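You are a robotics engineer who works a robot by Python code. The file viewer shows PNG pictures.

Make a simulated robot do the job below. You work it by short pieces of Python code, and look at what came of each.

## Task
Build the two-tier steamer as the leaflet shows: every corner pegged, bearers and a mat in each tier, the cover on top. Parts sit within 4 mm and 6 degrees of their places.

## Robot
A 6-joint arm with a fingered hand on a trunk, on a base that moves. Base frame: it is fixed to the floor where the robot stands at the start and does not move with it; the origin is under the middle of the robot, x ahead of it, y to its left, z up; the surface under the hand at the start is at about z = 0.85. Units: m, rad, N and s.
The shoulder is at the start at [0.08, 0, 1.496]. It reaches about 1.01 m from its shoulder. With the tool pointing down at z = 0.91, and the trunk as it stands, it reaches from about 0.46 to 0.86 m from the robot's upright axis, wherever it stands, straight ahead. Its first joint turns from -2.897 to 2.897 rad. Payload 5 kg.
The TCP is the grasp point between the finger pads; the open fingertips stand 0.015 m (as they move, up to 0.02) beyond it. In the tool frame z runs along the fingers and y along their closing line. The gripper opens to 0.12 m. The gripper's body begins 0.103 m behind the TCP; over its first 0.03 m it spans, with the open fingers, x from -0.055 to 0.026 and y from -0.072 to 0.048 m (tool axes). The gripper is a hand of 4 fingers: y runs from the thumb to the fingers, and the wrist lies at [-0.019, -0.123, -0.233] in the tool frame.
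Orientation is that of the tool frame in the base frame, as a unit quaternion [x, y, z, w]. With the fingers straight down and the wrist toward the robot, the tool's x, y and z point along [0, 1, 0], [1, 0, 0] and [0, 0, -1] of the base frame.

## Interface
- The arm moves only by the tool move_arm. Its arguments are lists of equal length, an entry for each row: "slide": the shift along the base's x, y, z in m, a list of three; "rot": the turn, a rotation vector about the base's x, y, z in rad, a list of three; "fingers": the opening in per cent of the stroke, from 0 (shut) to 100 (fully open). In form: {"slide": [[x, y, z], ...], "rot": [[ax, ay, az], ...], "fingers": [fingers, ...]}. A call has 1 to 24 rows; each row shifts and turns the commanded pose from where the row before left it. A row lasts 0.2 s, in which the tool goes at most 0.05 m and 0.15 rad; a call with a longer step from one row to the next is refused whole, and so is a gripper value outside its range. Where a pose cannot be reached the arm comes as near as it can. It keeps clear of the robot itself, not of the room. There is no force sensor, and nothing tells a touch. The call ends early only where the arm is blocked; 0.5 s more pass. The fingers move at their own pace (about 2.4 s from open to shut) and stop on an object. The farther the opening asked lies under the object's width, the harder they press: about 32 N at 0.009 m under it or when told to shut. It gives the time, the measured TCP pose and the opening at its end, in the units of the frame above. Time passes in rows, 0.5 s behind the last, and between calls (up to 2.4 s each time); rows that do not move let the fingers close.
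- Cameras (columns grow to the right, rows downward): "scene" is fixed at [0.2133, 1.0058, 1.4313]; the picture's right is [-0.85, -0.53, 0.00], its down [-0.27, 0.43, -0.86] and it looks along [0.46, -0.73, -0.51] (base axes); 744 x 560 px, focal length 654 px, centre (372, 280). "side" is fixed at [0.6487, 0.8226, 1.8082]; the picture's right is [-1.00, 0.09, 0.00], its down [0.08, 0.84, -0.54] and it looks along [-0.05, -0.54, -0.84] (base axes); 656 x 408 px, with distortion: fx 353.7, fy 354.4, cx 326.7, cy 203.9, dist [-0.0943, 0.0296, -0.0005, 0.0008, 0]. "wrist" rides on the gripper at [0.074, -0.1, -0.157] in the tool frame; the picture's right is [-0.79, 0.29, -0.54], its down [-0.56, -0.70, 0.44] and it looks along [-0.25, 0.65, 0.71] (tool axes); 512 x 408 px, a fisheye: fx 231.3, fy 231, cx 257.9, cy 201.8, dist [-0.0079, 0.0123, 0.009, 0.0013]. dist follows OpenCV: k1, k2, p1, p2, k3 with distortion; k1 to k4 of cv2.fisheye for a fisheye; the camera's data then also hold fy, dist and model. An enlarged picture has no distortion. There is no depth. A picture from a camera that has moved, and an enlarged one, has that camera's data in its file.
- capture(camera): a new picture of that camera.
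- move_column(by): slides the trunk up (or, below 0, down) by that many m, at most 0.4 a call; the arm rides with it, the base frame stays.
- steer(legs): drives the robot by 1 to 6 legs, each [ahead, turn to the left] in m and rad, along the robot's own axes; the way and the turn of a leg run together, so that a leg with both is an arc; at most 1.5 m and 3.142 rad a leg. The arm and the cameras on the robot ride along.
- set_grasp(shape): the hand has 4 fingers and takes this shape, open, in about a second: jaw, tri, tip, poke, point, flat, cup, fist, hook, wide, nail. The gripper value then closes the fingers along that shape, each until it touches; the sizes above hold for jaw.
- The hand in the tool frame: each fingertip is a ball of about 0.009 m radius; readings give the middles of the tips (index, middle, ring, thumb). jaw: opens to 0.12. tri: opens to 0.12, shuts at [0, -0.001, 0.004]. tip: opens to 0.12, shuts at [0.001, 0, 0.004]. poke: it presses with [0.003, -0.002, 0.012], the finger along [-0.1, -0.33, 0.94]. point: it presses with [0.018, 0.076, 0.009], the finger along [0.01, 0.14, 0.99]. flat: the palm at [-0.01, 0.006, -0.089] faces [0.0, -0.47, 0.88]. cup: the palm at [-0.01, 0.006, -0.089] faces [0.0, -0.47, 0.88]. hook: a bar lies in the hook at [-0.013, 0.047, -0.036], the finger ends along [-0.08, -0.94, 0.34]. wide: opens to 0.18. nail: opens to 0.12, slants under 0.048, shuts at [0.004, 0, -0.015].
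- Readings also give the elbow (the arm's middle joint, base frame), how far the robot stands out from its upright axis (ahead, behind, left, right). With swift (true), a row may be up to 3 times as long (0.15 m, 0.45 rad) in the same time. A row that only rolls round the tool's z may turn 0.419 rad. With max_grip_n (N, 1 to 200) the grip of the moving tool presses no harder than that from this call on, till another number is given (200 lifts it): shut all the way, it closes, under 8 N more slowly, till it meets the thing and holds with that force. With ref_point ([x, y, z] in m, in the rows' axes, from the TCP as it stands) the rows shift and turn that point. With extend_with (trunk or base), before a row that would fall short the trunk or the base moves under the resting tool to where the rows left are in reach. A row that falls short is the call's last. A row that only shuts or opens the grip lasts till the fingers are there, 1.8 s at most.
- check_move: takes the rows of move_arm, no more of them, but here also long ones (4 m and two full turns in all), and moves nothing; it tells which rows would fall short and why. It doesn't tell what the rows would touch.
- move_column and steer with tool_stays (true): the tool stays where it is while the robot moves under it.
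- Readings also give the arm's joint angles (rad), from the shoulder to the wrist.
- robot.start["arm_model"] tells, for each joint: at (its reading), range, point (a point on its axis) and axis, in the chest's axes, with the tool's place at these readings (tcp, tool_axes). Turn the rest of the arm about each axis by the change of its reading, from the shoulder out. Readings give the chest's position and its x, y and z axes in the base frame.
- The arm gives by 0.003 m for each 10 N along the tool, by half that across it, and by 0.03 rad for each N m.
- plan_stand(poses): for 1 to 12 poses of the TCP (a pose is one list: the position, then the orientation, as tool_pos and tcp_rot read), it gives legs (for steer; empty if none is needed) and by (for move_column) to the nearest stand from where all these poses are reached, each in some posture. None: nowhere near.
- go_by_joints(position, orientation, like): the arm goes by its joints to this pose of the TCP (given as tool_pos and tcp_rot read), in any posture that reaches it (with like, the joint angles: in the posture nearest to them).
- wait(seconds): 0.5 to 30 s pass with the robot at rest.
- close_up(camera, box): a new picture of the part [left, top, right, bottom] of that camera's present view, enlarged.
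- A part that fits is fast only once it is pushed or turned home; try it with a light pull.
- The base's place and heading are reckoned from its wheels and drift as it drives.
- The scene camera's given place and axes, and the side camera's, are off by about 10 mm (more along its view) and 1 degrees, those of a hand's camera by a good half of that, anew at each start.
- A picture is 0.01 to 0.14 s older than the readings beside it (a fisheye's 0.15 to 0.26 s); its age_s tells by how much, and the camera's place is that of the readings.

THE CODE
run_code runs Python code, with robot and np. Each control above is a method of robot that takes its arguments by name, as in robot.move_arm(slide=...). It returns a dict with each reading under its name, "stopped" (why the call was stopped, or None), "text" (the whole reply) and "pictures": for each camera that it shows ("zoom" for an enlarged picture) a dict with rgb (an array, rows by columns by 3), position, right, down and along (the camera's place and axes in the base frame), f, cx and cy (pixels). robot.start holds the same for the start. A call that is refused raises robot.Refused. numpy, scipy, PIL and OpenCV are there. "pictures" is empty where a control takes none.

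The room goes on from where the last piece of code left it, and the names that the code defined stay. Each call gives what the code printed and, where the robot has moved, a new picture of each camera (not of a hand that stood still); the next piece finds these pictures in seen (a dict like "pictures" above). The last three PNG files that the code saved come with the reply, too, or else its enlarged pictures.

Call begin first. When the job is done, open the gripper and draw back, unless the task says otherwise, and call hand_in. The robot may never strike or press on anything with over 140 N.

Request:
begin()

```text
The code runs in /workdir/runs/start0.
clock: 0.0
tool_pos: [0.7004, -0.1394, 1.1375]
tcp_rot: [0.707, 0.707, 0.0, 0.0]
grip_width: 0.1196
shape: jaw
fingertips: [[0.0083, 0.0681, 0.0038], [-0.0139, 0.0692, 0.0048], [-0.0357, 0.0684, -0.0002], [0.0, -0.0692, 0.0016]]
joint angles: [0.311, 0.55, 0.0, 1.763, 0.187, -1.688, -0.229]
elbow: [0.3151, -0.0738, 1.1709]
trunk travel left (down, up): [-0.775, 0.065]
robot x, y, heading: [-0.0006, -0.0011, 0.004]
stands out: [0.793, 0.296, 0.338, 0.338]
chest position: [0.0003, -0.0, 1.496]
chest axes: [[1.0, 0.0, -0.0001], [0.0, 1.0, 0.0001], [0.0001, -0.0001, 1.0]]
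at 0 s; pictures: scene, wrist, side
```

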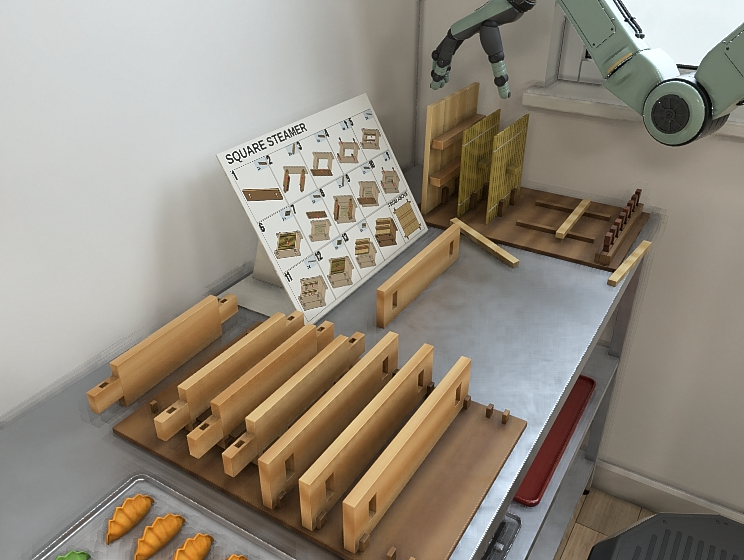

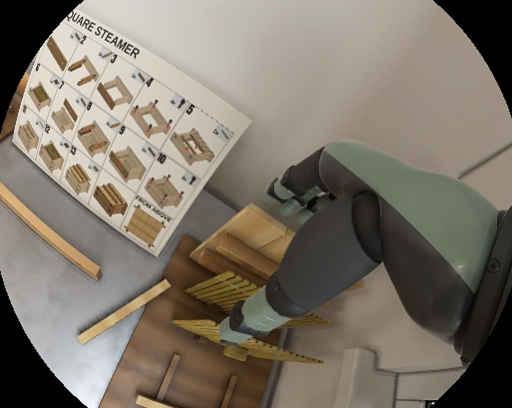

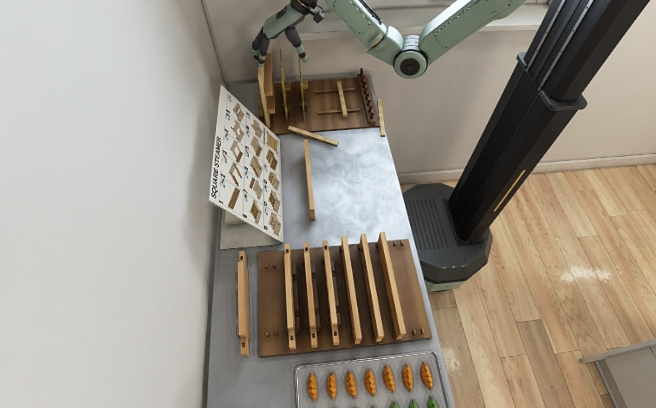

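```python
print(robot.start.keys())
print(robot.start['arm_model'])
for k,v in robot.start['pictures'].items():
    print(k,{a:b for a,b in v.items() if a!='rgb'})
from PIL import Image
r=robot.close_up(camera='scene',box=[210,85,440,325])
print(r['text'])
Image.fromarray(r['pictures']['zoom']['rgb']).save('a.png')
r=robot.close_up(camera='wrist',box=[0,0,260,260])
print(r['text'])
Image.fromarray(r['pictures']['zoom']['rgb']).save('b.png')
```

```text
dict_keys(['stopped', 'text', 'clock', 'tool_pos', 'tcp_rot', 'grip_width', 'shape', 'fingertips', 'joint angles', 'elbow', 'trunk travel left (down, up)', 'robot x, y, heading', 'stands out', 'chest position', 'chest axes', 'pictures', 'arm_model'])
{'at': [0.31119, 0.55065, 0.0, 1.76191, 0.1864, -1.68826, -0.22951], 'range': [[-2.86234, 2.86234], [-1.15192, 2.16421], [0.0, 0.0], [0.03491, 2.56563], [-2.86234, 2.86234], [-2.00713, 2.00713], [-3.00197, 3.00197]], 'point': [[0.0798, 0.0001, 0.1051], [0.0798, 0.0001, 0.0001], [0.1407, -0.0195, -0.104], [0.3141, -0.0753, -0.3266], [0.4153, -0.1078, -0.2816], [0.5775, -0.16, -0.1255], [0.6196, -0.16, -0.1814]], 'axis': [[0.0001, -0.0001, -1.0], [-0.3063, -0.9519, 0.0], [0.0, 0.0, 0.0], [-0.3063, -0.9519, 0.0], [0.7018, -0.2258, 0.6757], [-0.1818, -0.9738, -0.1366], [0.6018, -0.0003, -0.7986]], 'slides': [False, False, False, False, False, False, False], 'tcp': [0.7004, -0.1407, -0.3585], 'tool_axes': [[0.0001, 1.0, -0.0003], [1.0, -0.0001, 0.0], [0.0, -0.0003, -1.0]]}
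scene {'position': array([0.2133, 1.0058, 1.4313]), 'right': array([-0.8486, -0.529 ,  0.    ]), 'down': array([-0.2693,  0.432 , -0.8608]), 'along': array([ 0.4553, -0.7305, -0.509 ]), 'f': 653.7, 'cx': 372.0, 'cy': 280.0, 'age_s': 0.101}
wrist {'position': array([ 0.6009, -0.0665,  1.2943]), 'right': array([ 0.2888, -0.7898,  0.541 ]), 'down': array([-0.7011, -0.5594, -0.4423]), 'along': array([ 0.652 , -0.2516, -0.7153]), 'f': 231.3, 'cx': 257.9, 'cy': 201.8, 'fy': 231.0, 'dist': array([-0.0079,  0.0123,  0.009 ,  0.0013]), 'model': 'fisheye', 'age_s': 0.202}
side {'position': array([0.6487, 0.8226, 1.8082]), 'right': array([-0.9958,  0.0913,  0.    ]), 'down': array([ 0.077 ,  0.8397, -0.5376]), 'along': array([-0.0491, -0.5354, -0.8432]), 'f': 353.7, 'cx': 326.7, 'cy': 203.9, 'fy': 354.4, 'dist': array([-0.0943,  0.0296, -0.0005,  0.0008,  0.    ]), 'model': 'radial', 'age_s': 0.119}
2.33 times; it has an f, cx and cy of its own
0.85 times; it has an f, cx and cy of its own
at 0 s; pictures: a.png, b.png
```

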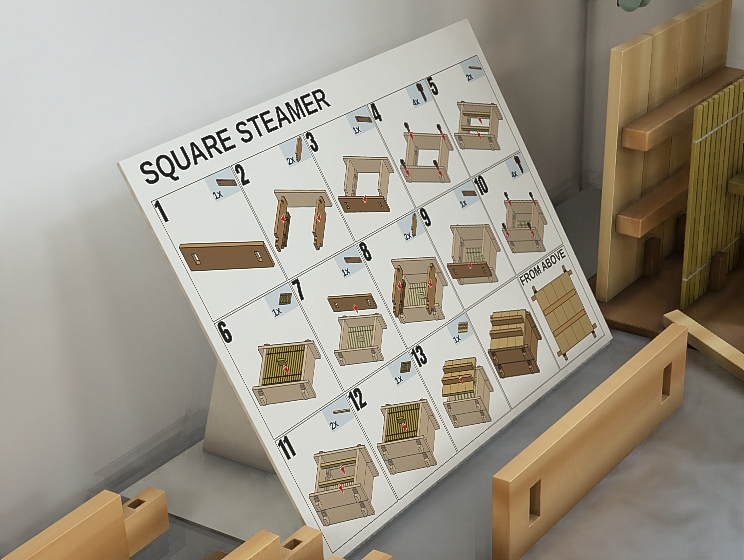

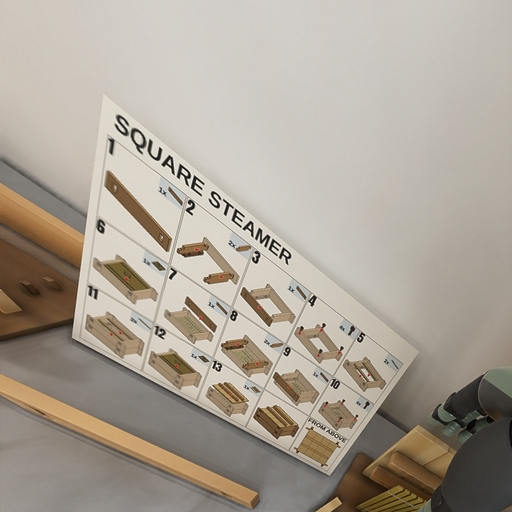

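```python
def zoom(cam,box,name=None):
    r=robot.close_up(camera=cam,box=box)
    p=r['pictures']['zoom']
    if name: Image.fromarray(p['rgb']).save(name)
    return p
zoom('scene',[225,140,335,225],'a.png')
zoom('scene',[300,105,410,190],'b.png')
zoom('scene',[255,185,365,270],'c.png')
```

```text
at 0 s; pictures: a.png, b.png, c.png
```

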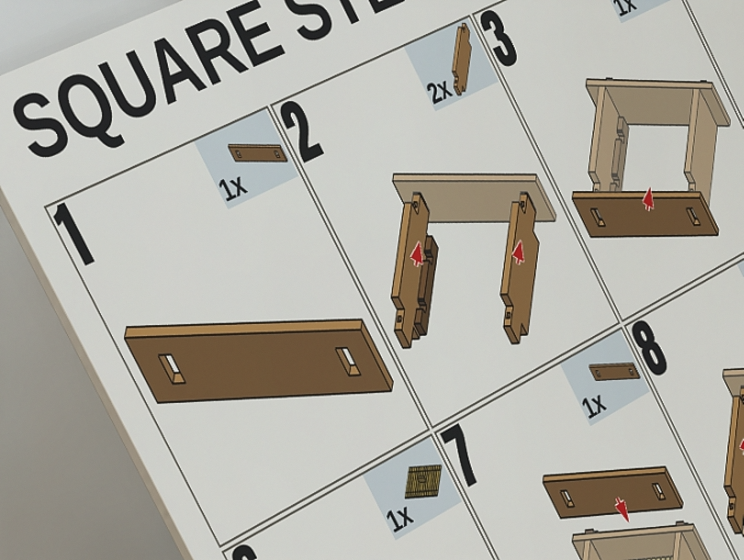

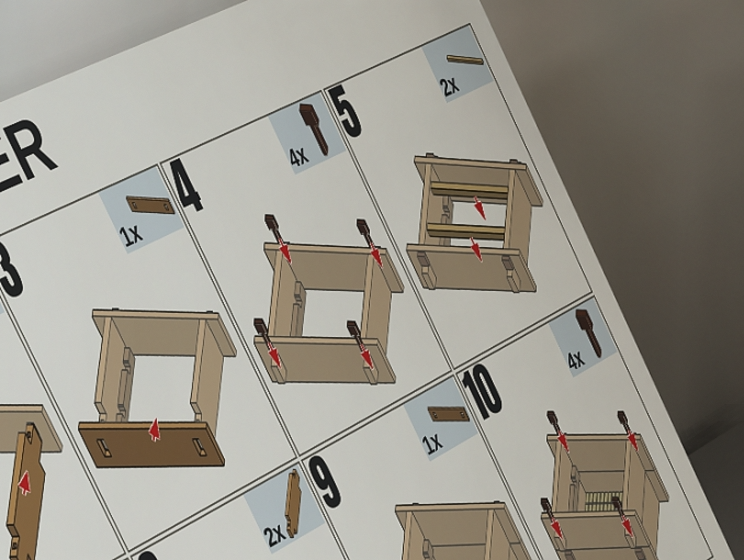

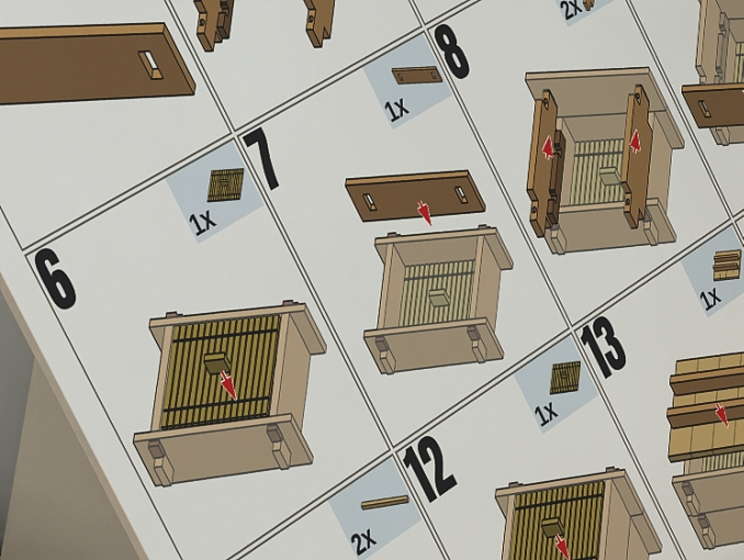

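```python
zoom('scene',[275,235,385,320],'a.png')
zoom('scene',[335,175,435,265],'b.png')
zoom('scene',[410,70,660,290],'c.png')
```

```text
at 0 s; pictures: a.png, b.png, c.png
```

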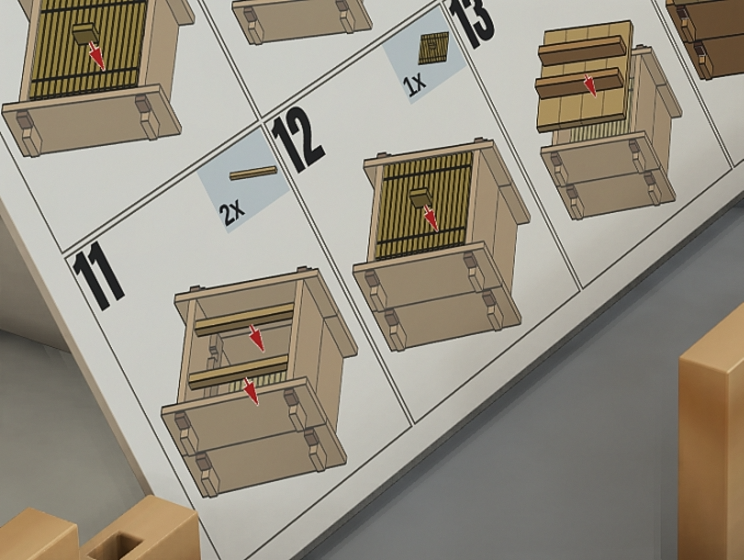

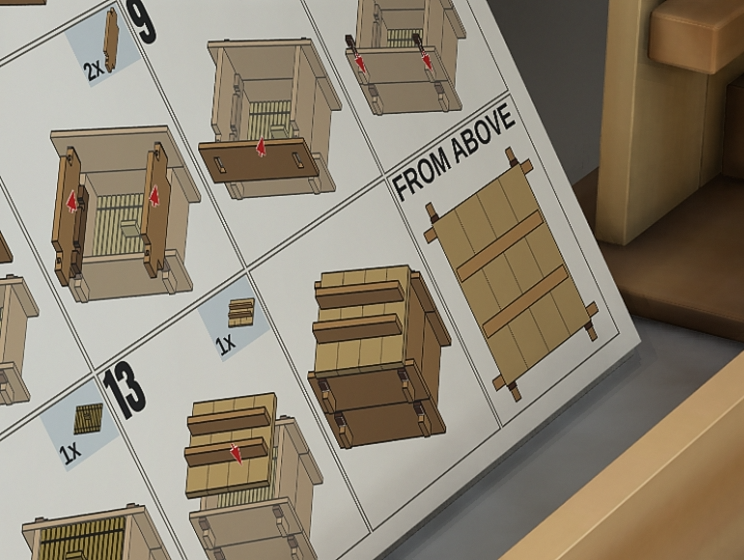

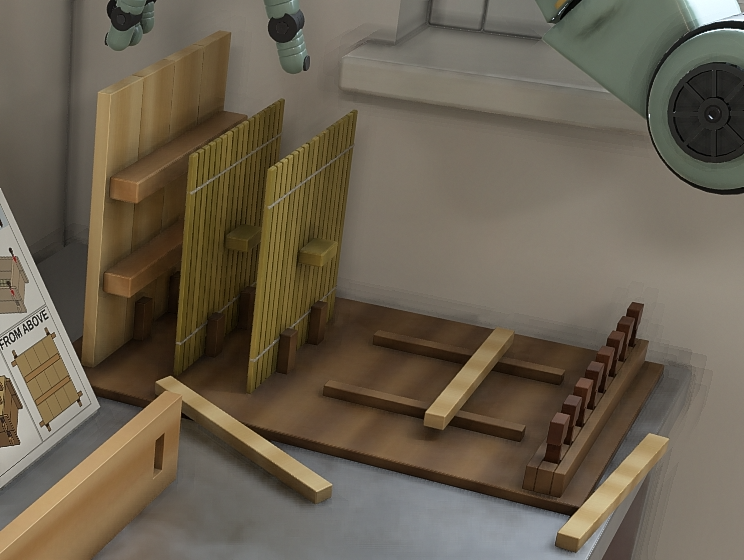

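```python
zoom('scene',[70,270,400,520],'a.png')
zoom('scene',[240,310,560,560],'b.png')
zoom('side',[200,225,450,380],'c.png')
```

```text
at 0 s; pictures: a.png, b.png, c.png
```

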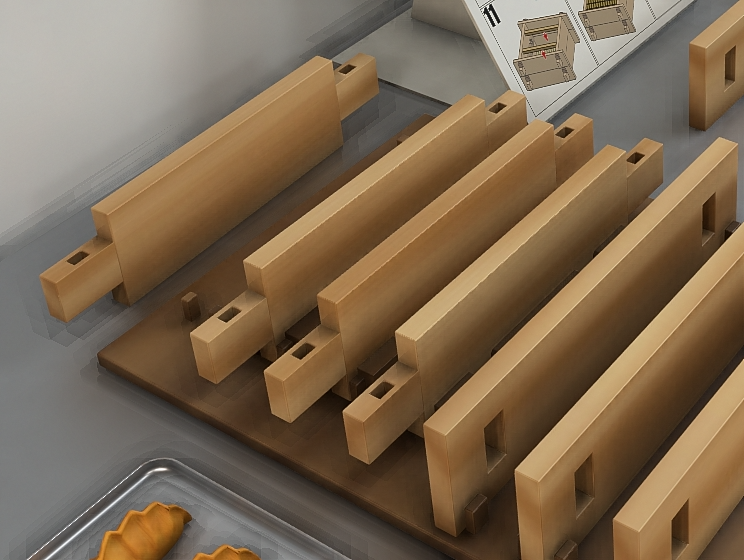

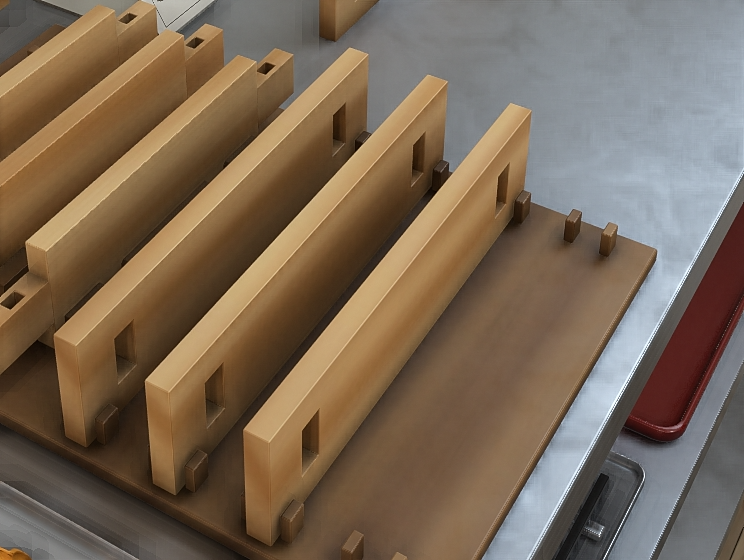

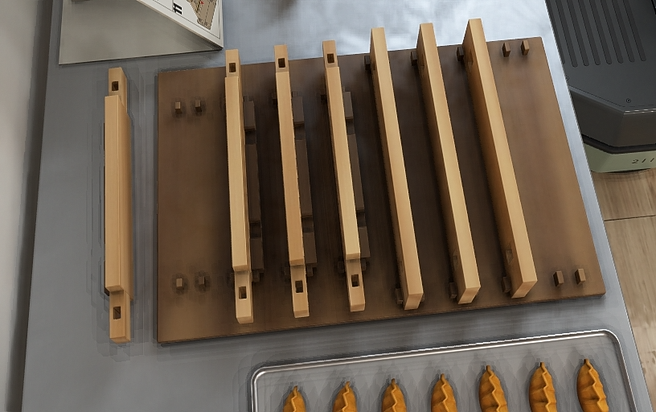

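```python
zoom('side',[240,45,400,155],'a.png')
zoom('side',[200,110,420,260],'b.png')
zoom('scene',[360,190,560,340],'c.png')
```

```text
at 0 s; pictures: a.png, b.png, c.png
```

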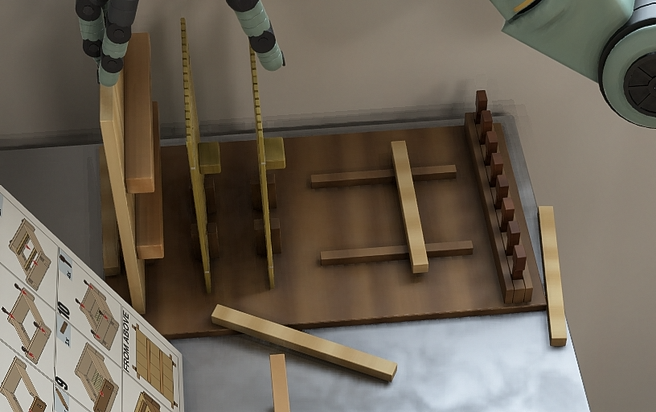

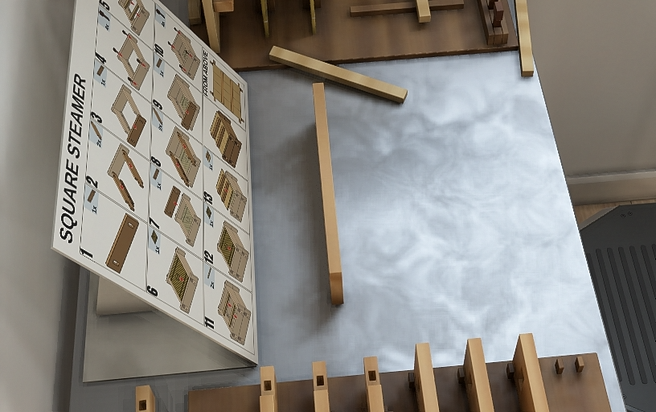

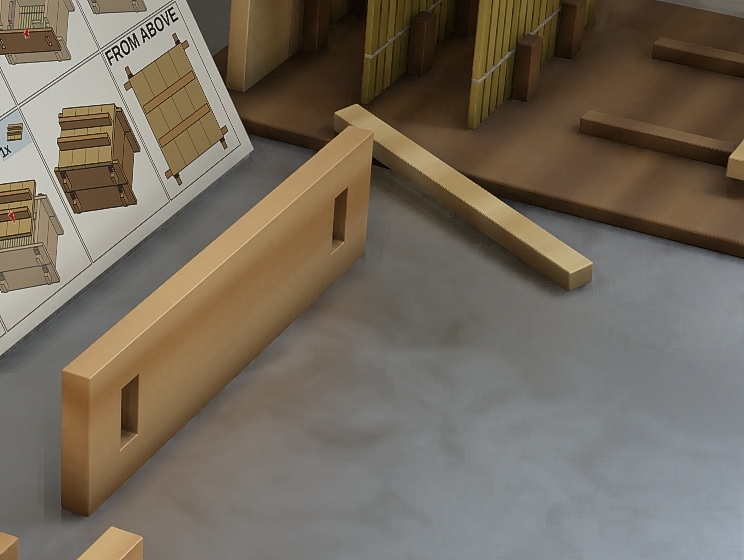

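```python
import time,os
print(os.getcwd(), os.listdir('.'))
zoom('side',[245,85,300,135],'a.png')
zoom('scene',[395,150,495,240],'b.png')
zoom('side',[225,238,325,368],'c.png')
```

```text
/workdir/runs/start0 ['now.json', '.link', '.new', 'a.png', '.mark', 'c.png', '.shown', 'printed.txt', 'pics', 'b.png']
at 0 s; pictures: a.png, b.png, c.png
```

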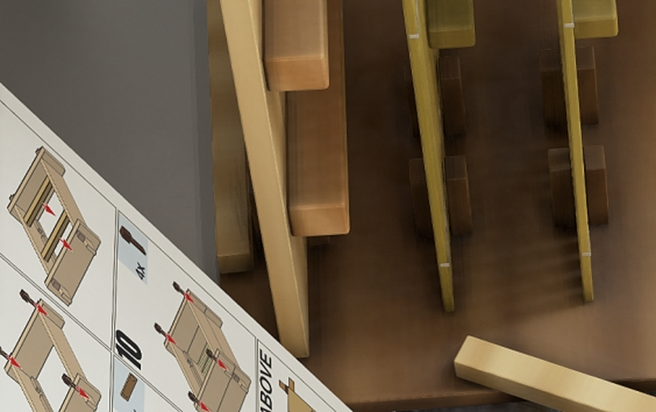

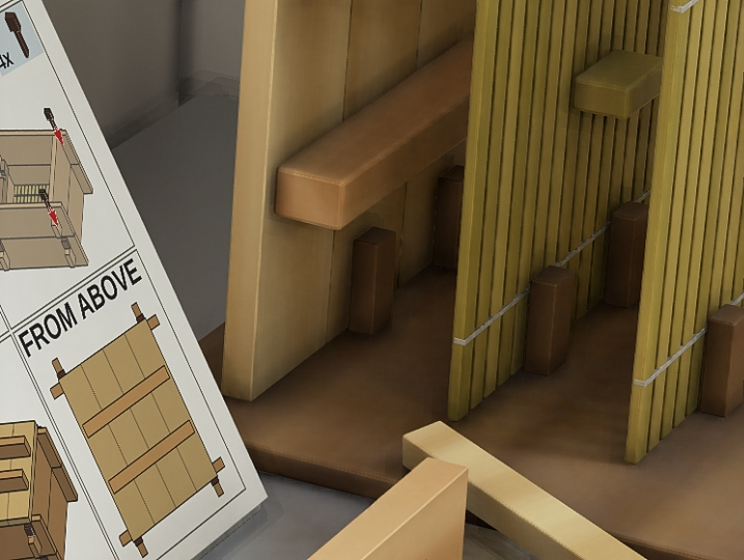

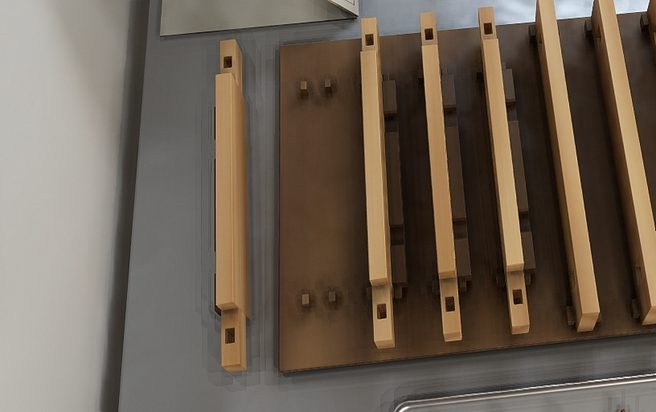

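```python
lib = r'''
import numpy as np, cv2, pickle, time
from PIL import Image, ImageDraw
from scipy.spatial.transform import Rotation as Rot
from scipy.optimize import least_squares
np.set_printoptions(precision=4,suppress=True,linewidth=160)
def A(*a): return np.array(a,float)
def camR(p):
    R=np.stack([p['right'],p['down'],p['along']],1).astype(float)
    u,s,vt=np.linalg.svd(R); return u@vt
def pix2cam(p,uv):
    uv=np.atleast_2d(np.array(uv,float))
    f=p['f']; fy=p.get('fy',f) or f
    K=np.array([[f,0,p['cx']],[0,fy,p['cy']],[0,0,1.]])
    m=p.get('model')
    if m=='fisheye':
        x=(uv[:,0]-p['cx'])/f; y=(uv[:,1]-p['cy'])/fy
        rd=np.hypot(x,y); th=rd.copy(); k=p['dist']
        for i in range(20):
            t2=th*th
            F=th*(1+k[0]*t2+k[1]*t2**2+k[2]*t2**3+k[3]*t2**4)-rd
            dF=1+3*k[0]*t2+5*k[1]*t2**2+7*k[2]*t2**3+9*k[3]*t2**4
            th=th-F/dF
        s=np.sin(th)/np.maximum(rd,1e-12)
        d=np.stack([x*s,y*s,np.cos(th)],1)
    elif m=='radial':
        n=cv2.undistortPoints(uv.reshape(-1,1,2),K,np.array(p['dist'],float)).reshape(-1,2)
        d=np.c_[n,np.ones(len(n))]
    else:
        d=np.c_[(uv[:,0]-p['cx'])/f,(uv[:,1]-p['cy'])/fy,np.ones(len(uv))]
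    return d/np.linalg.norm(d,axis=1,keepdims=True)
def cam2pix(p,X):
    X=np.atleast_2d(X)
    f=p['f']; fy=p.get('fy',f) or f
    m=p.get('model')
    if m=='fisheye':
        r=np.hypot(X[:,0],X[:,1]); th=np.arctan2(r,X[:,2]); k=p['dist']; t2=th*th
        rd=th*(1+k[0]*t2+k[1]*t2**2+k[2]*t2**3+k[3]*t2**4)
        x=X[:,0]/np.maximum(r,1e-12)*rd; y=X[:,1]/np.maximum(r,1e-12)*rd
    else:
        z=np.maximum(X[:,2],1e-4)
        x=X[:,0]/z; y=X[:,1]/z
        if m=='radial':
            k1,k2,p1,p2,k3=p['dist']; r2=x*x+y*y; g=1+k1*r2+k2*r2**2+k3*r2**3
            x,y=x*g+2*p1*x*y+p2*(r2+2*x*x), y*g+p1*(r2+2*y*y)+2*p2*x*y
    return np.c_[x*f+p['cx'],y*fy+p['cy']]
def rawray(p,uv):
    return np.array(p['position'],float), pix2cam(p,uv)@camR(p).T
def meet(rays):
    M=np.zeros((3,3)); b=np.zeros(3)
    for o,d in rays:
        d=np.ravel(d); P=np.eye(3)-np.outer(d,d); M+=P; b+=P@o
    X=np.linalg.solve(M,b)
    return X,[float(np.linalg.norm(np.cross(X-o,np.ravel(d)))) for o,d in rays]
'''
open('lib0.py','w').write(lib); exec(lib)
P0=robot.start['pictures']
z=zoom('side',[245,85,300,135]); print({a:b for a,b in z.items() if a!='rgb'}, z['rgb'].shape)
z=zoom('scene',[245,85,300,135]); print({a:b for a,b in z.items() if a!='rgb'}, z['rgb'].shape)
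z=zoom('wrist',[245,85,300,135]); print({a:b for a,b in z.items() if a!='rgb'}, z['rgb'].shape)
pts={'M1 near top':((380,290),(310,208)),'M1 far top':((456,225),(306,139)),
'Tloose near top':((118,364),(242,336)),'Tloose far top':((215,296),(241,262)),
'rack near-robot far corner':((527,421),(408,239)),
'rack far near corner':((113,430),(259,356)),
'M2 near top':((349,505),(401,327)),'M2 far top':((465,357),(382,233)),
'bearer slanted end':((517,262),(337,142)),'bearer edge end':((613,281),(382,134)),'bearer edge end2':((647,241),(379,99)),
'peg last':((638,189),(361,68)),'cover top near':((430,104),(261,66)),'mat1 top near':((497,135),(301,57))}
for k,(a,b) in pts.items():
    print(k,meet([rawray(P0['scene'],a),rawray(P0['side'],b)]))
```

```text
{'position': array([0.6487, 0.8226, 1.8082]), 'right': array([-0.9958,  0.0913,  0.    ]), 'down': array([ 0.077 ,  0.8397, -0.5376]), 'along': array([-0.0491, -0.5354, -0.8432]), 'f': 2830.4, 'cx': 767.4, 'cy': 964.0, 'age_s': 0.119} (412, 656, 3)
{'position': array([0.2133, 1.0058, 1.4313]), 'right': array([-0.8486, -0.529 ,  0.    ]), 'down': array([-0.2693,  0.432 , -0.8608]), 'along': array([ 0.4553, -0.7305, -0.509 ]), 'f': 7321.3, 'cx': 1486.4, 'cy': 2184.0, 'age_s': 0.101} (560, 744, 3)
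{'position': array([ 0.6009, -0.0665,  1.2943]), 'right': array([ 0.2888, -0.7898,  0.541 ]), 'down': array([-0.7011, -0.5594, -0.4423]), 'along': array([ 0.652 , -0.2516, -0.7153]), 'f': 1910.0, 'cx': 121.6, 'cy': 1076.6, 'age_s': 0.202} (512, 512, 3)
M1 near top (array([0.6516, 0.2685, 0.9101]), [0.00666421839708086, 0.006664218397080534])
M1 far top (array([ 0.6498, -0.0028,  0.9123]), [0.010457284815367595, 0.010457284815367653])
Tloose near top (array([0.838 , 0.6175, 0.9161]), [0.0020955863698684887, 0.0020955863698686496])
Tloose far top (array([0.8489, 0.424 , 0.9144]), [0.0033336306471489184, 0.003333630647148921])
rack near-robot far corner (array([0.3692, 0.3763, 0.8657]), [0.007502020171375246, 0.007502020171375294])
rack far near corner (array([0.8079, 0.6604, 0.8551]), [0.0014717379986036812, 0.0014717379986036122])
M2 near top (array([0.4549, 0.6437, 0.9275]), [0.009842776644223766, 0.009842776644223807])
M2 far top (array([0.4575, 0.3829, 0.9338]), [0.006457415088960097, 0.006457415088960216])
bearer slanted end (array([ 0.5384, -0.0365,  0.8509]), [0.009437799602443429, 0.009437799602443264])
bearer edge end (array([ 0.37  , -0.061 ,  0.8509]), [0.0098125995993199, 0.009812599599319663])
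bearer edge end2 (array([ 0.3511, -0.2413,  0.8574]), [0.01121860837692063, 0.011218608376920328])
peg last (array([ 0.4073, -0.3755,  0.9063]), [0.011891704328002585, 0.011891704328002514])
cover top near (array([ 0.7849, -0.1617,  1.0858]), [0.02217859589064635, 0.02217859589064629])
mat1 top near (array([ 0.6618, -0.2503,  1.032 ]), [0.038281939384739394, 0.03828193938473921])
at 0 s; pictures: 019_zoom.png, 020_zoom.png, 021_zoom.png
```

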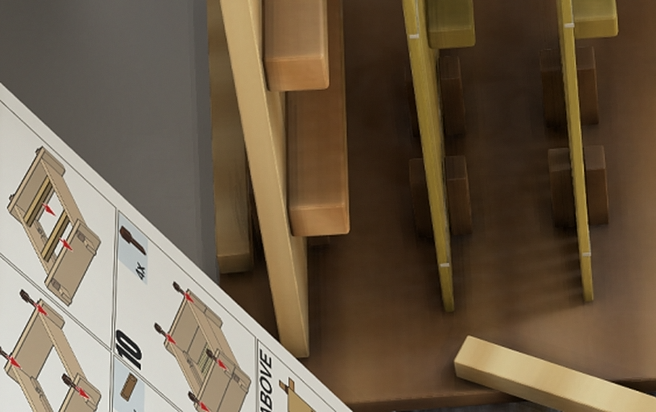

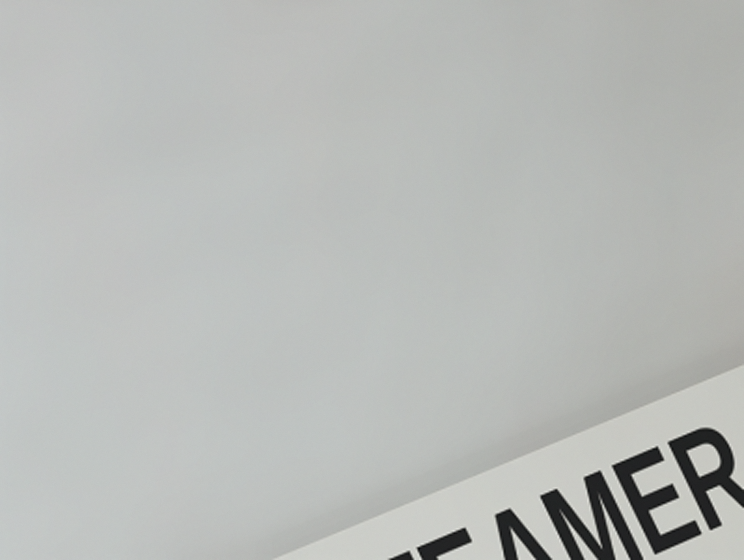

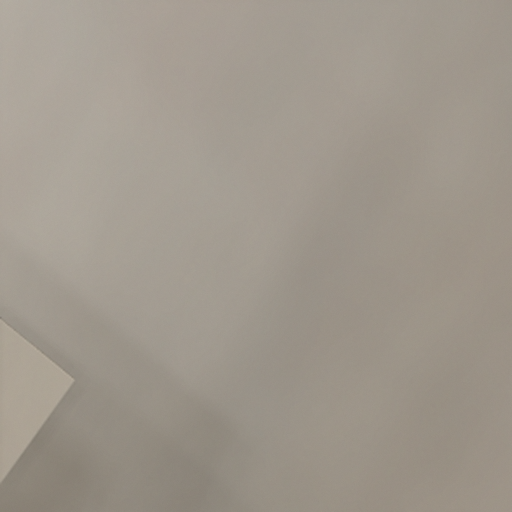

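```python
print({k:robot.start[k] for k in ['tool_pos','tcp_rot','joint angles','chest position','chest axes','robot x, y, heading','grip_width']})
lib = r'''
AM=robot.start['arm_model']
Q0=np.array(AM['at']); AP=np.array(AM['point']); AX=np.array(AM['axis']); RNG=np.array(AM['range'])
TCP0=np.array(AM['tcp']); TAX0=np.array(AM['tool_axes']).T
JI=[0,1,3,4,5,6]
def fk(q,chest=A(0,0,1.496),head=0.0,full=False):
    R=np.eye(3); t=np.zeros(3); pts=[]
    for i in range(7):
        pts.append(R@AP[i]+t)
        if i==2: continue
        ax=AX[i]/np.linalg.norm(AX[i])
        Ri=Rot.from_rotvec(ax*(q[i]-Q0[i])).as_matrix()
        t=R@(AP[i]-Ri@AP[i])+t; R=R@Ri
    H=Rot.from_rotvec([0,0,head]).as_matrix()
    p=H@(R@TCP0+t)+chest; Rt=H@R@TAX0
    if full: return p,Rt,np.array([H@x+chest for x in pts])
    return p,Rt
def ik(p,R,q0=None,chest=A(0,0,1.496),head=0.0):
    q0=np.array(Q0 if q0 is None else q0,float)
    def f(x):
        q=q0.copy(); q[JI]=x
        pp,RR=fk(q,chest,head)
        return np.r_[pp-p,0.3*Rot.from_matrix(RR@R.T).as_rotvec()]
    lo=RNG[JI,0]; hi=RNG[JI,1]
    s=least_squares(f,np.clip(q0[JI],lo+1e-4,hi-1e-4),bounds=(lo,hi),xtol=1e-7,ftol=1e-9)
    q=q0.copy(); q[JI]=s.x
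    return q,float(np.linalg.norm(s.fun))
RD=np.array([[0,1,0],[1,0,0],[0,0,-1.]]).T
def Rz(d): return Rot.from_euler('z',d,degrees=True).as_matrix()
def Ry(d): return Rot.from_euler('y',d,degrees=True).as_matrix()
def Rx(d): return Rot.from_euler('x',d,degrees=True).as_matrix()
def Rv(v): return Rot.from_rotvec(v).as_matrix()
def rv(R): return Rot.from_matrix(R).as_rotvec()
def down(yaw=0): return Rz(yaw)@RD
'''
open('lib1.py','w').write(lib); exec(lib)
print(fk(Q0,full=True))
pts={'leaf top L':((217,154),(209,200)),'leaf top R':((365,93),(221,85)),'leaf bot R':((428,230),(280,139)),'leaf bot L':((308,325),(283,242)),
'table corner':((655,212),(372,70)),'sill corner':((522,100),(290,33))}
for k,(a,b) in pts.items():
    print(k,meet([rawray(P0['scene'],a),rawray(P0['side'],b)]))
def rawplane(p,uv,z):
    o,d=rawray(p,uv); d=d[0]; return o+d*(z-o[2])/d[2]
for uv in [(744,548),(596,482)]: print('floor/wall',rawplane(P0['scene'],uv,0))
for uv in [(656,162),(540,172),(400,184)]: print('floor/wall side',rawplane(P0['side'],uv,0))
for uv in [(203,400),(215,250),(228,83),(372,72),(440,350)]: print('table',rawplane(P0['side'],uv,0.85))
```

```text
{'tool_pos': [0.7004, -0.1394, 1.1375], 'tcp_rot': [0.707, 0.707, 0.0, 0.0], 'joint angles': [0.311, 0.55, 0.0, 1.763, 0.187, -1.688, -0.229], 'chest position': [0.0003, -0.0, 1.496], 'chest axes': [[1.0, 0.0, -0.0001], [0.0, 1.0, 0.0001], [0.0001, -0.0001, 1.0]], 'robot x, y, heading': [-0.0006, -0.0011, 0.004], 'grip_width': 0.1196}
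(array([ 0.7004, -0.1407,  1.1375]), array([[ 0.0001,  1.    ,  0.    ],
       [ 1.    , -0.0001, -0.0003],
       [-0.0003,  0.    , -1.    ]]), array([[ 0.0798,  0.0001,  1.6011],
       [ 0.0798,  0.0001,  1.4961],
       [ 0.1407, -0.0195,  1.392 ],
       [ 0.3141, -0.0753,  1.1694],
       [ 0.4153, -0.1078,  1.2144],
       [ 0.5775, -0.16  ,  1.3705],
       [ 0.6196, -0.16  ,  1.3146]]))
leaf top L (array([0.8907, 0.3423, 1.1034]), [0.0041347031541847015, 0.004134703154184508])
leaf top R (array([ 0.8971, -0.0787,  1.1011]), [0.008329919809213618, 0.008329919809213505])
leaf bot R (array([ 0.7431, -0.0741,  0.8471]), [0.00919344063407656, 0.009193440634076783])
leaf bot L (array([0.7382, 0.3445, 0.8562]), [0.004111938155518182, 0.004111938155518204])
table corner (array([ 0.3602, -0.4025,  0.8624]), [0.023172991430611606, 0.023172991430611533])
sill corner (array([ 0.6852, -0.4061,  1.0502]), [0.019037059573668646, 0.0190370595736687])
floor/wall [-0.0159 -0.4131  0.    ]
floor/wall [ 0.3635 -0.4315  0.    ]
floor/wall side [-1.7931 -0.4601  0.    ]
floor/wall side [-0.8922 -0.4456  0.    ]
floor/wall side [ 0.0691 -0.4313  0.    ]
table [0.9462 0.7518 0.85  ]
table [0.9415 0.3466 0.85  ]
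table [ 0.9512 -0.4223  0.85  ]
table [ 0.3385 -0.4347  0.85  ]
table [0.3414 0.6879 0.85  ]
at 0 s; pictures: none, as the robot has not moved
```

```python
lib = r'''
class S_: pass
if 'S' not in globals():
    S=S_(); S.last=robot.start; S.p=A(*robot.start['tool_pos']); S.R=Rot.from_quat(robot.start['tcp_rot']).as_matrix(); S.g=100.; S.views=[]; S.log=[]
def meas(r=None):
    r=r or S.last
    return A(*r['tool_pos']),Rot.from_quat(r['tcp_rot']).as_matrix()
def rep(r,tag=''):
    S.last=r; p,R=meas(r)
    S.log.append({k:v for k,v in r.items() if k!='pictures'})
    print(tag,'t=%.1f'%r['clock'],'p',p,'err mm',np.round((p-S.p)*1000,1),'rot err deg',np.round(np.degrees(rv(R@S.R.T)),2),'w',r['grip_width'],('STOP '+str(r['stopped'])) if r['stopped'] else '')
def rows_to(p0,R0,p1,R1,step,rstep):
    d=p1-p0; w=rv(R1@R0.T)
    n=int(max(1,np.ceil(np.linalg.norm(d)/step-1e-6),np.ceil(np.linalg.norm(w)/rstep-1e-6)))
    return [(d/n,w/n)]*n
def send(rows,g=None,quiet=False,**kw):
    if g is not None: S.g=float(g)
    r=None
    for i in range(0,len(rows),24):
        ch=rows[i:i+24]
        r=robot.move_arm(slide=[[float(x) for x in a] for a,b in ch],rot=[[float(x) for x in b] for a,b in ch],fingers=[S.g]*len(ch),**kw)
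        for a,b in ch: S.p=S.p+a; S.R=Rv(b)@S.R
        S.last=r
        if r['stopped']:
            rep(r,'!!'); print(r['text']); S.p,S.R=meas(r); raise RuntimeError('stopped: '+str(r['stopped']))
    if not quiet: rep(r)
    return r
def go(p=None,R=None,g=None,step=0.04,rstep=0.12,**kw):
    p=S.p if p is None else np.array(p,float); R=S.R if R is None else R
    return send(rows_to(S.p,S.R,p,R,step,rstep),g,**kw)
def path(wps,g=None,step=0.04,rstep=0.12,**kw):
    rows=[]; p0,R0=S.p,S.R
    for p,R in wps:
        p=p0 if p is None else np.array(p,float); R=R0 if R is None else R
        rows+=rows_to(p0,R0,p,R,step,rstep); p0,R0=p,R
    return send(rows,g,**kw)
def rel(dx=0,dy=0,dz=0,**kw): return go(S.p+A(dx,dy,dz),**kw)
def grip(g,**kw): return send([(np.zeros(3),np.zeros(3))],g,**kw)
def chk(wps):
    p0,R0=S.p,S.R; sl=[]; ro=[]
    for p,R in wps:
        p=p0 if p is None else np.array(p,float); R=R0 if R is None else R
        sl.append([float(x) for x in p-p0]); ro.append([float(x) for x in rv(R@R0.T)]); p0,R0=p,R
    r=robot.check_move(slide=sl,rot=ro,fingers=[S.g]*len(sl)); print(r['text']); return r
def cap(cam):
    r=robot.capture(camera=cam); return r['pictures'][cam]
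def save(p,name): Image.fromarray(p['rgb'] if isinstance(p,dict) else p).save(name)
'''
open('lib2.py','w').write(lib); exec(lib)
S.R=RD.copy()
chk([((0.55,0.10,1.1375),None),((0.55,0.10,1.08),None)])
r=path([((0.55,0.10,1.1375),None),((0.55,0.10,1.08),None)])
print(r['text']); print(r['pictures'].keys())
t=time.time(); z=zoom('wrist',[100,100,300,300]); print(time.time()-t)
t=time.time(); z=cap('wrist'); print(time.time()-t); print({a:b for a,b in z.items() if a!='rgb'})
```

```text
every row is in reach
fingertips at the last pose, as now bent (base frame): [[0.618, 0.107, 1.076], [0.619, 0.085, 1.075], [0.619, 0.063, 1.08], [0.481, 0.099, 1.078]]
 t=2.5 p [0.5505 0.1016 1.0819] err mm [0.5 1.6 1.9] rot err deg [-0.08  0.08  0.  ] w 0.1196 
clock: 2.5
tool_pos: [0.5505, 0.1016, 1.0819]
tcp_rot: [0.707, 0.707, -0.001, 0.0]
grip_width: 0.1196
shape: jaw
fingertips: [[0.0083, 0.0681, 0.0038], [-0.0139, 0.0692, 0.0048], [-0.0357, 0.0684, -0.0002], [-0.0009, -0.0702, 0.0024]]
joint angles: [-0.23, 0.138, 0.0, 2.238, -0.14, -1.742, 0.161]
elbow: [0.1717, 0.0213, 1.098]
joints allow a turn about the tool's z of: [0.698, -1.222]
trunk travel left (down, up): [-0.775, 0.065]
robot x, y, heading: [-0.0006, -0.0011, 0.004]
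stands out: [0.643, 0.296, 0.338, 0.338]
chest position: [-0.0002, 0.0004, 1.496]
chest axes: [[1.0, 0.0, 0.0002], [0.0, 1.0, -0.0002], [-0.0002, 0.0002, 1.0]]
dict_keys([])
2.1415438652038574
1.7134361267089844
{'position': array([0.45  , 0.1758, 1.2399]), 'right': array([ 0.2893, -0.7887,  0.5424]), 'down': array([-0.7003, -0.5607, -0.4418]), 'along': array([ 0.6525, -0.252 , -0.7146]), 'f': 231.3, 'cx': 257.9, 'cy': 201.8, 'fy': 231.0, 'dist': array([-0.0079,  0.0123,  0.009 ,  0.0013]), 'model': 'fisheye', 'age_s': 0.209}
at 2 s; pictures: scene, wrist, side, 024_zoom.png
```

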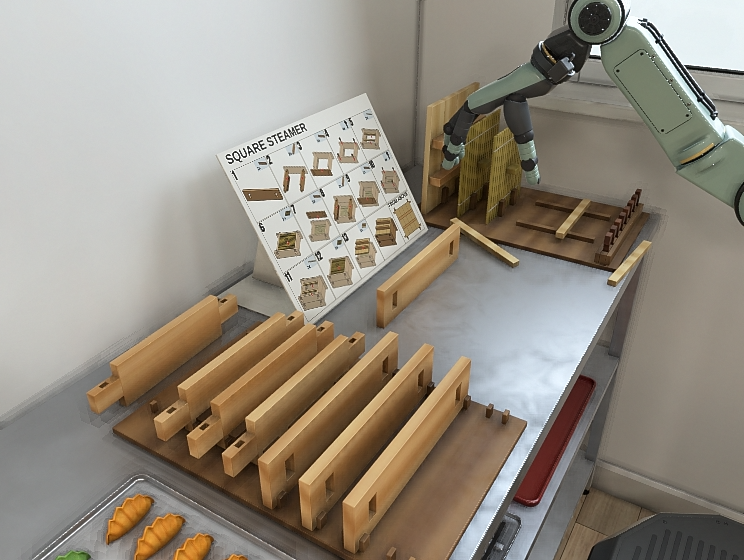

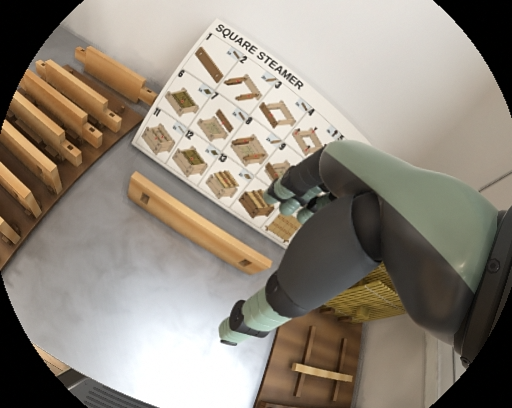

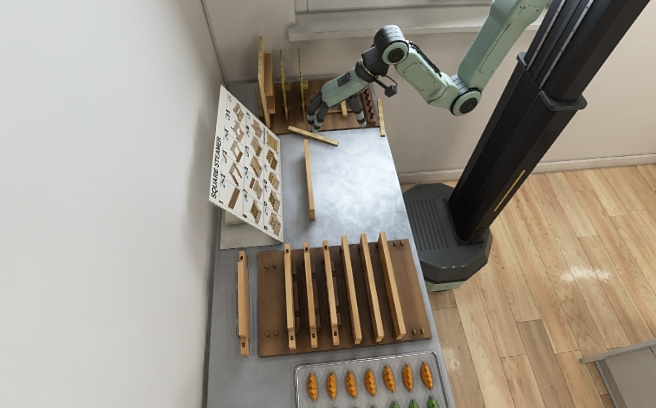

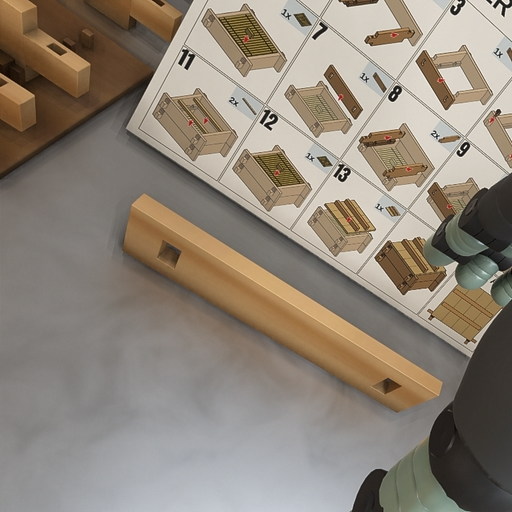

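```python
def ikbest(p,R,chest=A(0,0,1.496),head=0.0,seeds=None):
    best=None
    for q0 in (seeds or [Q0, A(0,0.3,0,1.5,1,-1.2,0),A(0,0.3,0,1.5,-1,-1.2,0)]):
        q,e=ik(np.array(p,float),R,q0,chest,head)
        if best is None or e<best[1]-1e-5: best=(q,e)
        if e<1e-4: break
    return best
def margin(q): return np.min(np.minimum(q[JI]-RNG[JI,0],RNG[JI,1]-q[JI]))
for ch in [A(0,0,1.496),A(0,0,1.56),A(-0.1,0,1.56)]:
  print('chest',ch)
  for p,yaw in [((0.55,0.24,0.91),90),((0.55,0.24,1.03),90),((0.55,0.03,0.91),90),((0.55,0.03,1.03),90),((0.55,0.03,0.91),-90),((0.55,0.03,1.03),-90),((0.55,0.24,0.91),-90),((0.40,0.13,0.91),0),((0.40,0.13,1.03),0),((0.845,0.52,0.91),0),((0.7,0.52,0.91),0),((0.455,0.52,0.91),0),((0.40,-0.25,0.9),0),((0.40,-0.25,0.9),90),((0.8,-0.26,0.87),0)]:
    q,e=ikbest(p,down(yaw),ch)
    print(p,yaw,np.round(q,2),'err %.3f margin %.2f'%(e,margin(q)),'elbow',np.round(fk(q,ch,full=True)[2][3],2))
```

```text
chest [0.    0.    1.496]
(0.55, 0.24, 0.91) 90 [-0.23  0.31  0.    1.44  0.63 -1.58 -1.28] err 0.000 margin 0.43 elbow [0.24 0.04 1.12]
(0.55, 0.24, 1.03) 90 [-0.23  0.38  0.    1.7   0.65 -1.84 -1.08] err 0.000 margin 0.17 elbow [0.26 0.04 1.13]
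(0.55, 0.03, 0.91) 90 [ 0.19  0.3   0.    1.46  0.66 -1.83 -1.61] err 0.000 margin 0.18 elbow [ 0.23 -0.03  1.12]
(0.55, 0.03, 1.03) 90 [ 0.18  0.34  0.    1.71  0.74 -2.01 -1.39] err 0.022 margin 0.00 elbow [ 0.25 -0.03  1.13]
(0.55, 0.03, 0.91) -90 [-0.33  0.24  0.    1.54 -0.66 -1.93  1.71] err 0.000 margin 0.07 elbow [0.21 0.04 1.11]
(0.55, 0.03, 1.03) -90 [-0.31  0.24  0.    1.8  -0.75 -2.01  1.5 ] err 0.049 margin 0.00 elbow [0.21 0.04 1.11]
(0.55, 0.24, 0.91) -90 [-0.68  0.52  0.    1.1  -0.54 -2.    2.11] err 0.000 margin 0.00 elbow [0.26 0.15 1.16]
(0.4, 0.13, 0.91) 0 [-0.51 -0.38  0.    2.18 -0.32 -1.24  0.53] err 0.000 margin 0.39 elbow [-0.02 -0.06  1.1 ]
(0.4, 0.13, 1.03) 0 [-0.51 -0.27  0.    2.47 -0.3  -1.62  0.41] err 0.000 margin 0.09 elbow [ 0.02 -0.03  1.09]
(0.845, 0.52, 0.91) 0 [-0.65  1.03  0.    0.21 -0.58 -0.61  1.01] err 0.121 margin 0.17 elbow [0.37 0.22 1.32]
(0.7, 0.52, 0.91) 0 [-0.78  1.    0.    0.21 -0.63 -0.77  1.14] err 0.033 margin 0.17 elbow [0.34 0.26 1.31]
(0.455, 0.52, 0.91) 0 [-1.1   0.47  0.    1.19 -0.58 -1.37  1.14] err 0.000 margin 0.63 elbow [0.18 0.2  1.15]
(0.4, -0.25, 0.9) 0 [ 0.94 -0.11  0.    1.93  0.51 -1.42 -0.91] err 0.000 margin 0.59 elbow [0.08 0.   1.09]
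(0.4, -0.25, 0.9) 90 [ 0.82  0.31  0.    1.32  0.5  -2.01 -2.23] err 0.047 margin 0.00 elbow [ 0.19 -0.12  1.12]
(0.8, -0.26, 0.87) 0 [ 0.43  0.93  0.    0.21  0.47 -0.57 -0.76] err 0.015 margin 0.17 elbow [ 0.4  -0.15  1.28]
chest [0.   0.   1.56]
(0.55, 0.24, 0.91) 90 [-0.23  0.32  0.    1.24  0.63 -1.42 -1.39] err 0.000 margin 0.59 elbow [0.24 0.04 1.19]
(0.55, 0.24, 1.03) 90 [-0.23  0.33  0.    1.57  0.63 -1.7  -1.19] err 0.000 margin 0.31 elbow [0.24 0.04 1.19]
(0.55, 0.03, 0.91) 90 [ 0.19  0.3   0.    1.26  0.64 -1.68 -1.72] err 0.000 margin 0.33 elbow [ 0.24 -0.03  1.18]
(0.55, 0.03, 1.03) 90 [ 0.19  0.32  0.    1.59  0.69 -1.95 -1.51] err 0.000 margin 0.05 elbow [ 0.24 -0.03  1.19]
(0.55, 0.03, 0.91) -90 [-0.33  0.24  0.    1.35 -0.62 -1.78  1.82] err 0.000 margin 0.22 elbow [0.21 0.04 1.17]
(0.55, 0.03, 1.03) -90 [-0.32  0.25  0.    1.67 -0.7  -2.01  1.6 ] err 0.013 margin 0.00 elbow [0.21 0.04 1.18]
(0.55, 0.24, 0.91) -90 [-0.68  0.56  0.    0.85 -0.5  -1.82  2.23] err 0.000 margin 0.19 elbow [0.27 0.16 1.24]
(0.4, 0.13, 0.91) 0 [-0.51 -0.38  0.    1.99 -0.34 -1.06  0.6 ] err 0.000 margin 0.57 elbow [-0.02 -0.06  1.17]
(0.4, 0.13, 1.03) 0 [-0.51 -0.34  0.    2.32 -0.3  -1.4   0.47] err 0.000 margin 0.24 elbow [-0.01 -0.05  1.16]
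(0.845, 0.52, 0.91) 0 [-0.64  0.96  0.    0.21 -0.64 -0.54  1.08] err 0.148 margin 0.17 elbow [0.36 0.21 1.36]
(0.7, 0.52, 0.91) 0 [-0.78  0.92  0.    0.21 -0.68 -0.67  1.21] err 0.061 margin 0.17 elbow [0.33 0.24 1.34]
(0.455, 0.52, 0.91) 0 [-1.1   0.49  0.    0.96 -0.61 -1.2   1.26] err 0.000 margin 0.80 elbow [0.18 0.2  1.22]
(0.4, -0.25, 0.9) 0 [ 0.94 -0.11  0.    1.74  0.54 -1.26 -1.01] err 0.000 margin 0.75 elbow [0.08 0.01 1.15]
(0.4, -0.25, 0.9) 90 [ 0.83  0.32  0.    1.2   0.46 -1.99 -2.31] err 0.000 margin 0.01 elbow [ 0.19 -0.12  1.19]
(0.8, -0.26, 0.87) 0 [ 0.43  0.85  0.    0.21  0.53 -0.46 -0.82] err 0.046 margin 0.17 elbow [ 0.38 -0.14  1.32]
chest [-0.1   0.    1.56]
(0.55, 0.24, 0.91) 90 [-0.2   0.66  0.    0.67  0.67 -1.26 -1.56] err 0.000 margin 0.63 elbow [0.26 0.05 1.26]
(0.55, 0.24, 1.03) 90 [-0.2   0.59  0.    1.15  0.63 -1.59 -1.31] err 0.000 margin 0.42 elbow [0.23 0.05 1.24]
(0.55, 0.03, 0.91) 90 [ 0.16  0.64  0.    0.71  0.64 -1.48 -1.83] err 0.000 margin 0.52 elbow [ 0.25 -0.04  1.26]
(0.55, 0.03, 1.03) 90 [ 0.16  0.58  0.    1.17  0.66 -1.81 -1.59] err 0.000 margin 0.20 elbow [ 0.23 -0.04  1.24]
(0.55, 0.03, 0.91) -90 [-0.27  0.53  0.    0.89 -0.62 -1.62  1.87] err 0.000 margin 0.39 elbow [0.21 0.06 1.23]
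(0.55, 0.03, 1.03) -90 [-0.27  0.51  0.    1.29 -0.66 -1.92  1.65] err 0.000 margin 0.09 elbow [0.2  0.06 1.22]
(0.55, 0.24, 0.91) -90 [-0.58  0.91  0.    0.21 -0.53 -1.47  2.29] err 0.023 margin 0.17 elbow [0.27 0.19 1.34]
(0.4, 0.13, 0.91) 0 [-0.36 -0.16  0.    1.81 -0.24 -1.06  0.41] err 0.000 margin 0.75 elbow [-0.04 -0.01  1.15]
(0.4, 0.13, 1.03) 0 [-0.36 -0.11  0.    2.13 -0.21 -1.41  0.32] err 0.000 margin 0.44 elbow [-0.03 -0.    1.15]
(0.845, 0.52, 0.91) 0 [-0.57  0.99  0.    0.21 -0.61 -0.47  1.  ] err 0.215 margin 0.17 elbow [0.28 0.2  1.37]
(0.7, 0.52, 0.91) 0 [-0.68  0.95  0.    0.21 -0.65 -0.57  1.11] err 0.119 margin 0.17 elbow [0.25 0.22 1.35]
(0.455, 0.52, 0.91) 0 [-0.96  0.73  0.    0.54 -0.64 -0.97  1.25] err 0.000 margin 0.51 elbow [0.15 0.24 1.28]
(0.4, -0.25, 0.9) 0 [ 0.74  0.05  0.    1.57  0.46 -1.15 -0.83] err 0.000 margin 0.86 elbow [ 0.02 -0.04  1.16]
(0.4, -0.25, 0.9) 90 [ 0.7   0.56  0.    0.81  0.49 -1.8  -2.27] err 0.000 margin 0.21 elbow [ 0.17 -0.16  1.24]
(0.8, -0.26, 0.87) 0 [ 0.36  0.9   0.    0.21  0.43 -0.39 -0.68] err 0.117 margin 0.17 elbow [ 0.3  -0.12  1.34]
at 2 s; pictures: none, as the robot has not moved
```

```python
lib = r'''
NATIVE={k:{a:b for a,b in v.items() if a!='rgb'} for k,v in robot.start['pictures'].items()}
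SIZE={'scene':(744,560),'side':(656,408),'wrist':(512,408)}
def hires(cam,boxes,s=4):
    """mosaic in the native camera model, scaled by s; pixel i covers [i,i+1)"""
    W,H=SIZE[cam]; n=dict(NATIVE[cam])
    for k in ('f','fy','cx','cy'):
        if k in n: n[k]=n[k]*s
    img=np.zeros((H*s,W*s,3),np.float32); wt=np.zeros((H*s,W*s),np.float32)
    for b in boxes:
        b=[int(max(0,b[0])),int(max(0,b[1])),int(min(W,b[2])),int(min(H,b[3]))]
        try: z=robot.close_up(camera=cam,box=b)['pictures']['zoom']
        except robot.Refused as e: print('refused',b,e); continue
        x0,y0,x1,y1=max(0,b[0]-6)*s,max(0,b[1]-6)*s,min(W,b[2]+6)*s,min(H,b[3]+6)*s
        gx,gy=np.meshgrid(np.arange(x0,x1)+0.5,np.arange(y0,y1)+0.5)
        d=pix2cam(n,np.c_[gx.ravel(),gy.ravel()]); uv=cam2pix(z,d).astype(np.float32)
        mx=uv[:,0].reshape(gx.shape)-0.5; my=uv[:,1].reshape(gx.shape)-0.5
        h,w=z['rgb'].shape[:2]
        t=cv2.remap(z['rgb'],mx,my,cv2.INTER_CUBIC,borderMode=cv2.BORDER_REPLICATE).astype(np.float32)
        m=np.clip(np.minimum(np.minimum(mx,w-1-mx),np.minimum(my,h-1-my))/12,0,1)*(d[:,2].reshape(gx.shape)>0.05)
        m=m*np.clip(np.minimum(np.minimum(gx-x0,x1-gx),np.minimum(gy-y0,y1-gy))/12,0,1)
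        img[y0:y1,x0:x1]+=t*m[...,None]; wt[y0:y1,x0:x1]+=m
        for k in ('position','right','down','along'): n[k]=z[k]
    n['rgb']=(img/np.maximum(wt,1e-6)[...,None]).clip(0,255).astype(np.uint8); n['mask']=wt>1e-3; n['cam']=cam; n['s']=s
    n['tool']=meas(); n['reading']={k:v for k,v in S.last.items() if k not in('pictures','text','arm_model')}
    return n
def tiles(x0,y0,x1,y1,nx,ny,ov=4):
    xs=np.linspace(x0,x1,nx+1); ys=np.linspace(y0,y1,ny+1)
    return [[xs[i]-ov,ys[j]-ov,xs[i+1]+ov,ys[j+1]+ov] for j in range(ny) for i in range(nx)]
'''
open('lib3.py','w').write(lib); exec(lib)
t=time.time()
V={}
V['w1']=hires('wrist',tiles(20,20,380,400,3,3)); print(time.time()-t)
save(cv2.resize(V['w1']['rgb'],None,fx=0.6,fy=0.6,interpolation=cv2.INTER_AREA),'a.png')
```

```text
26.067220211029053
at 2 s; pictures: a.png
```

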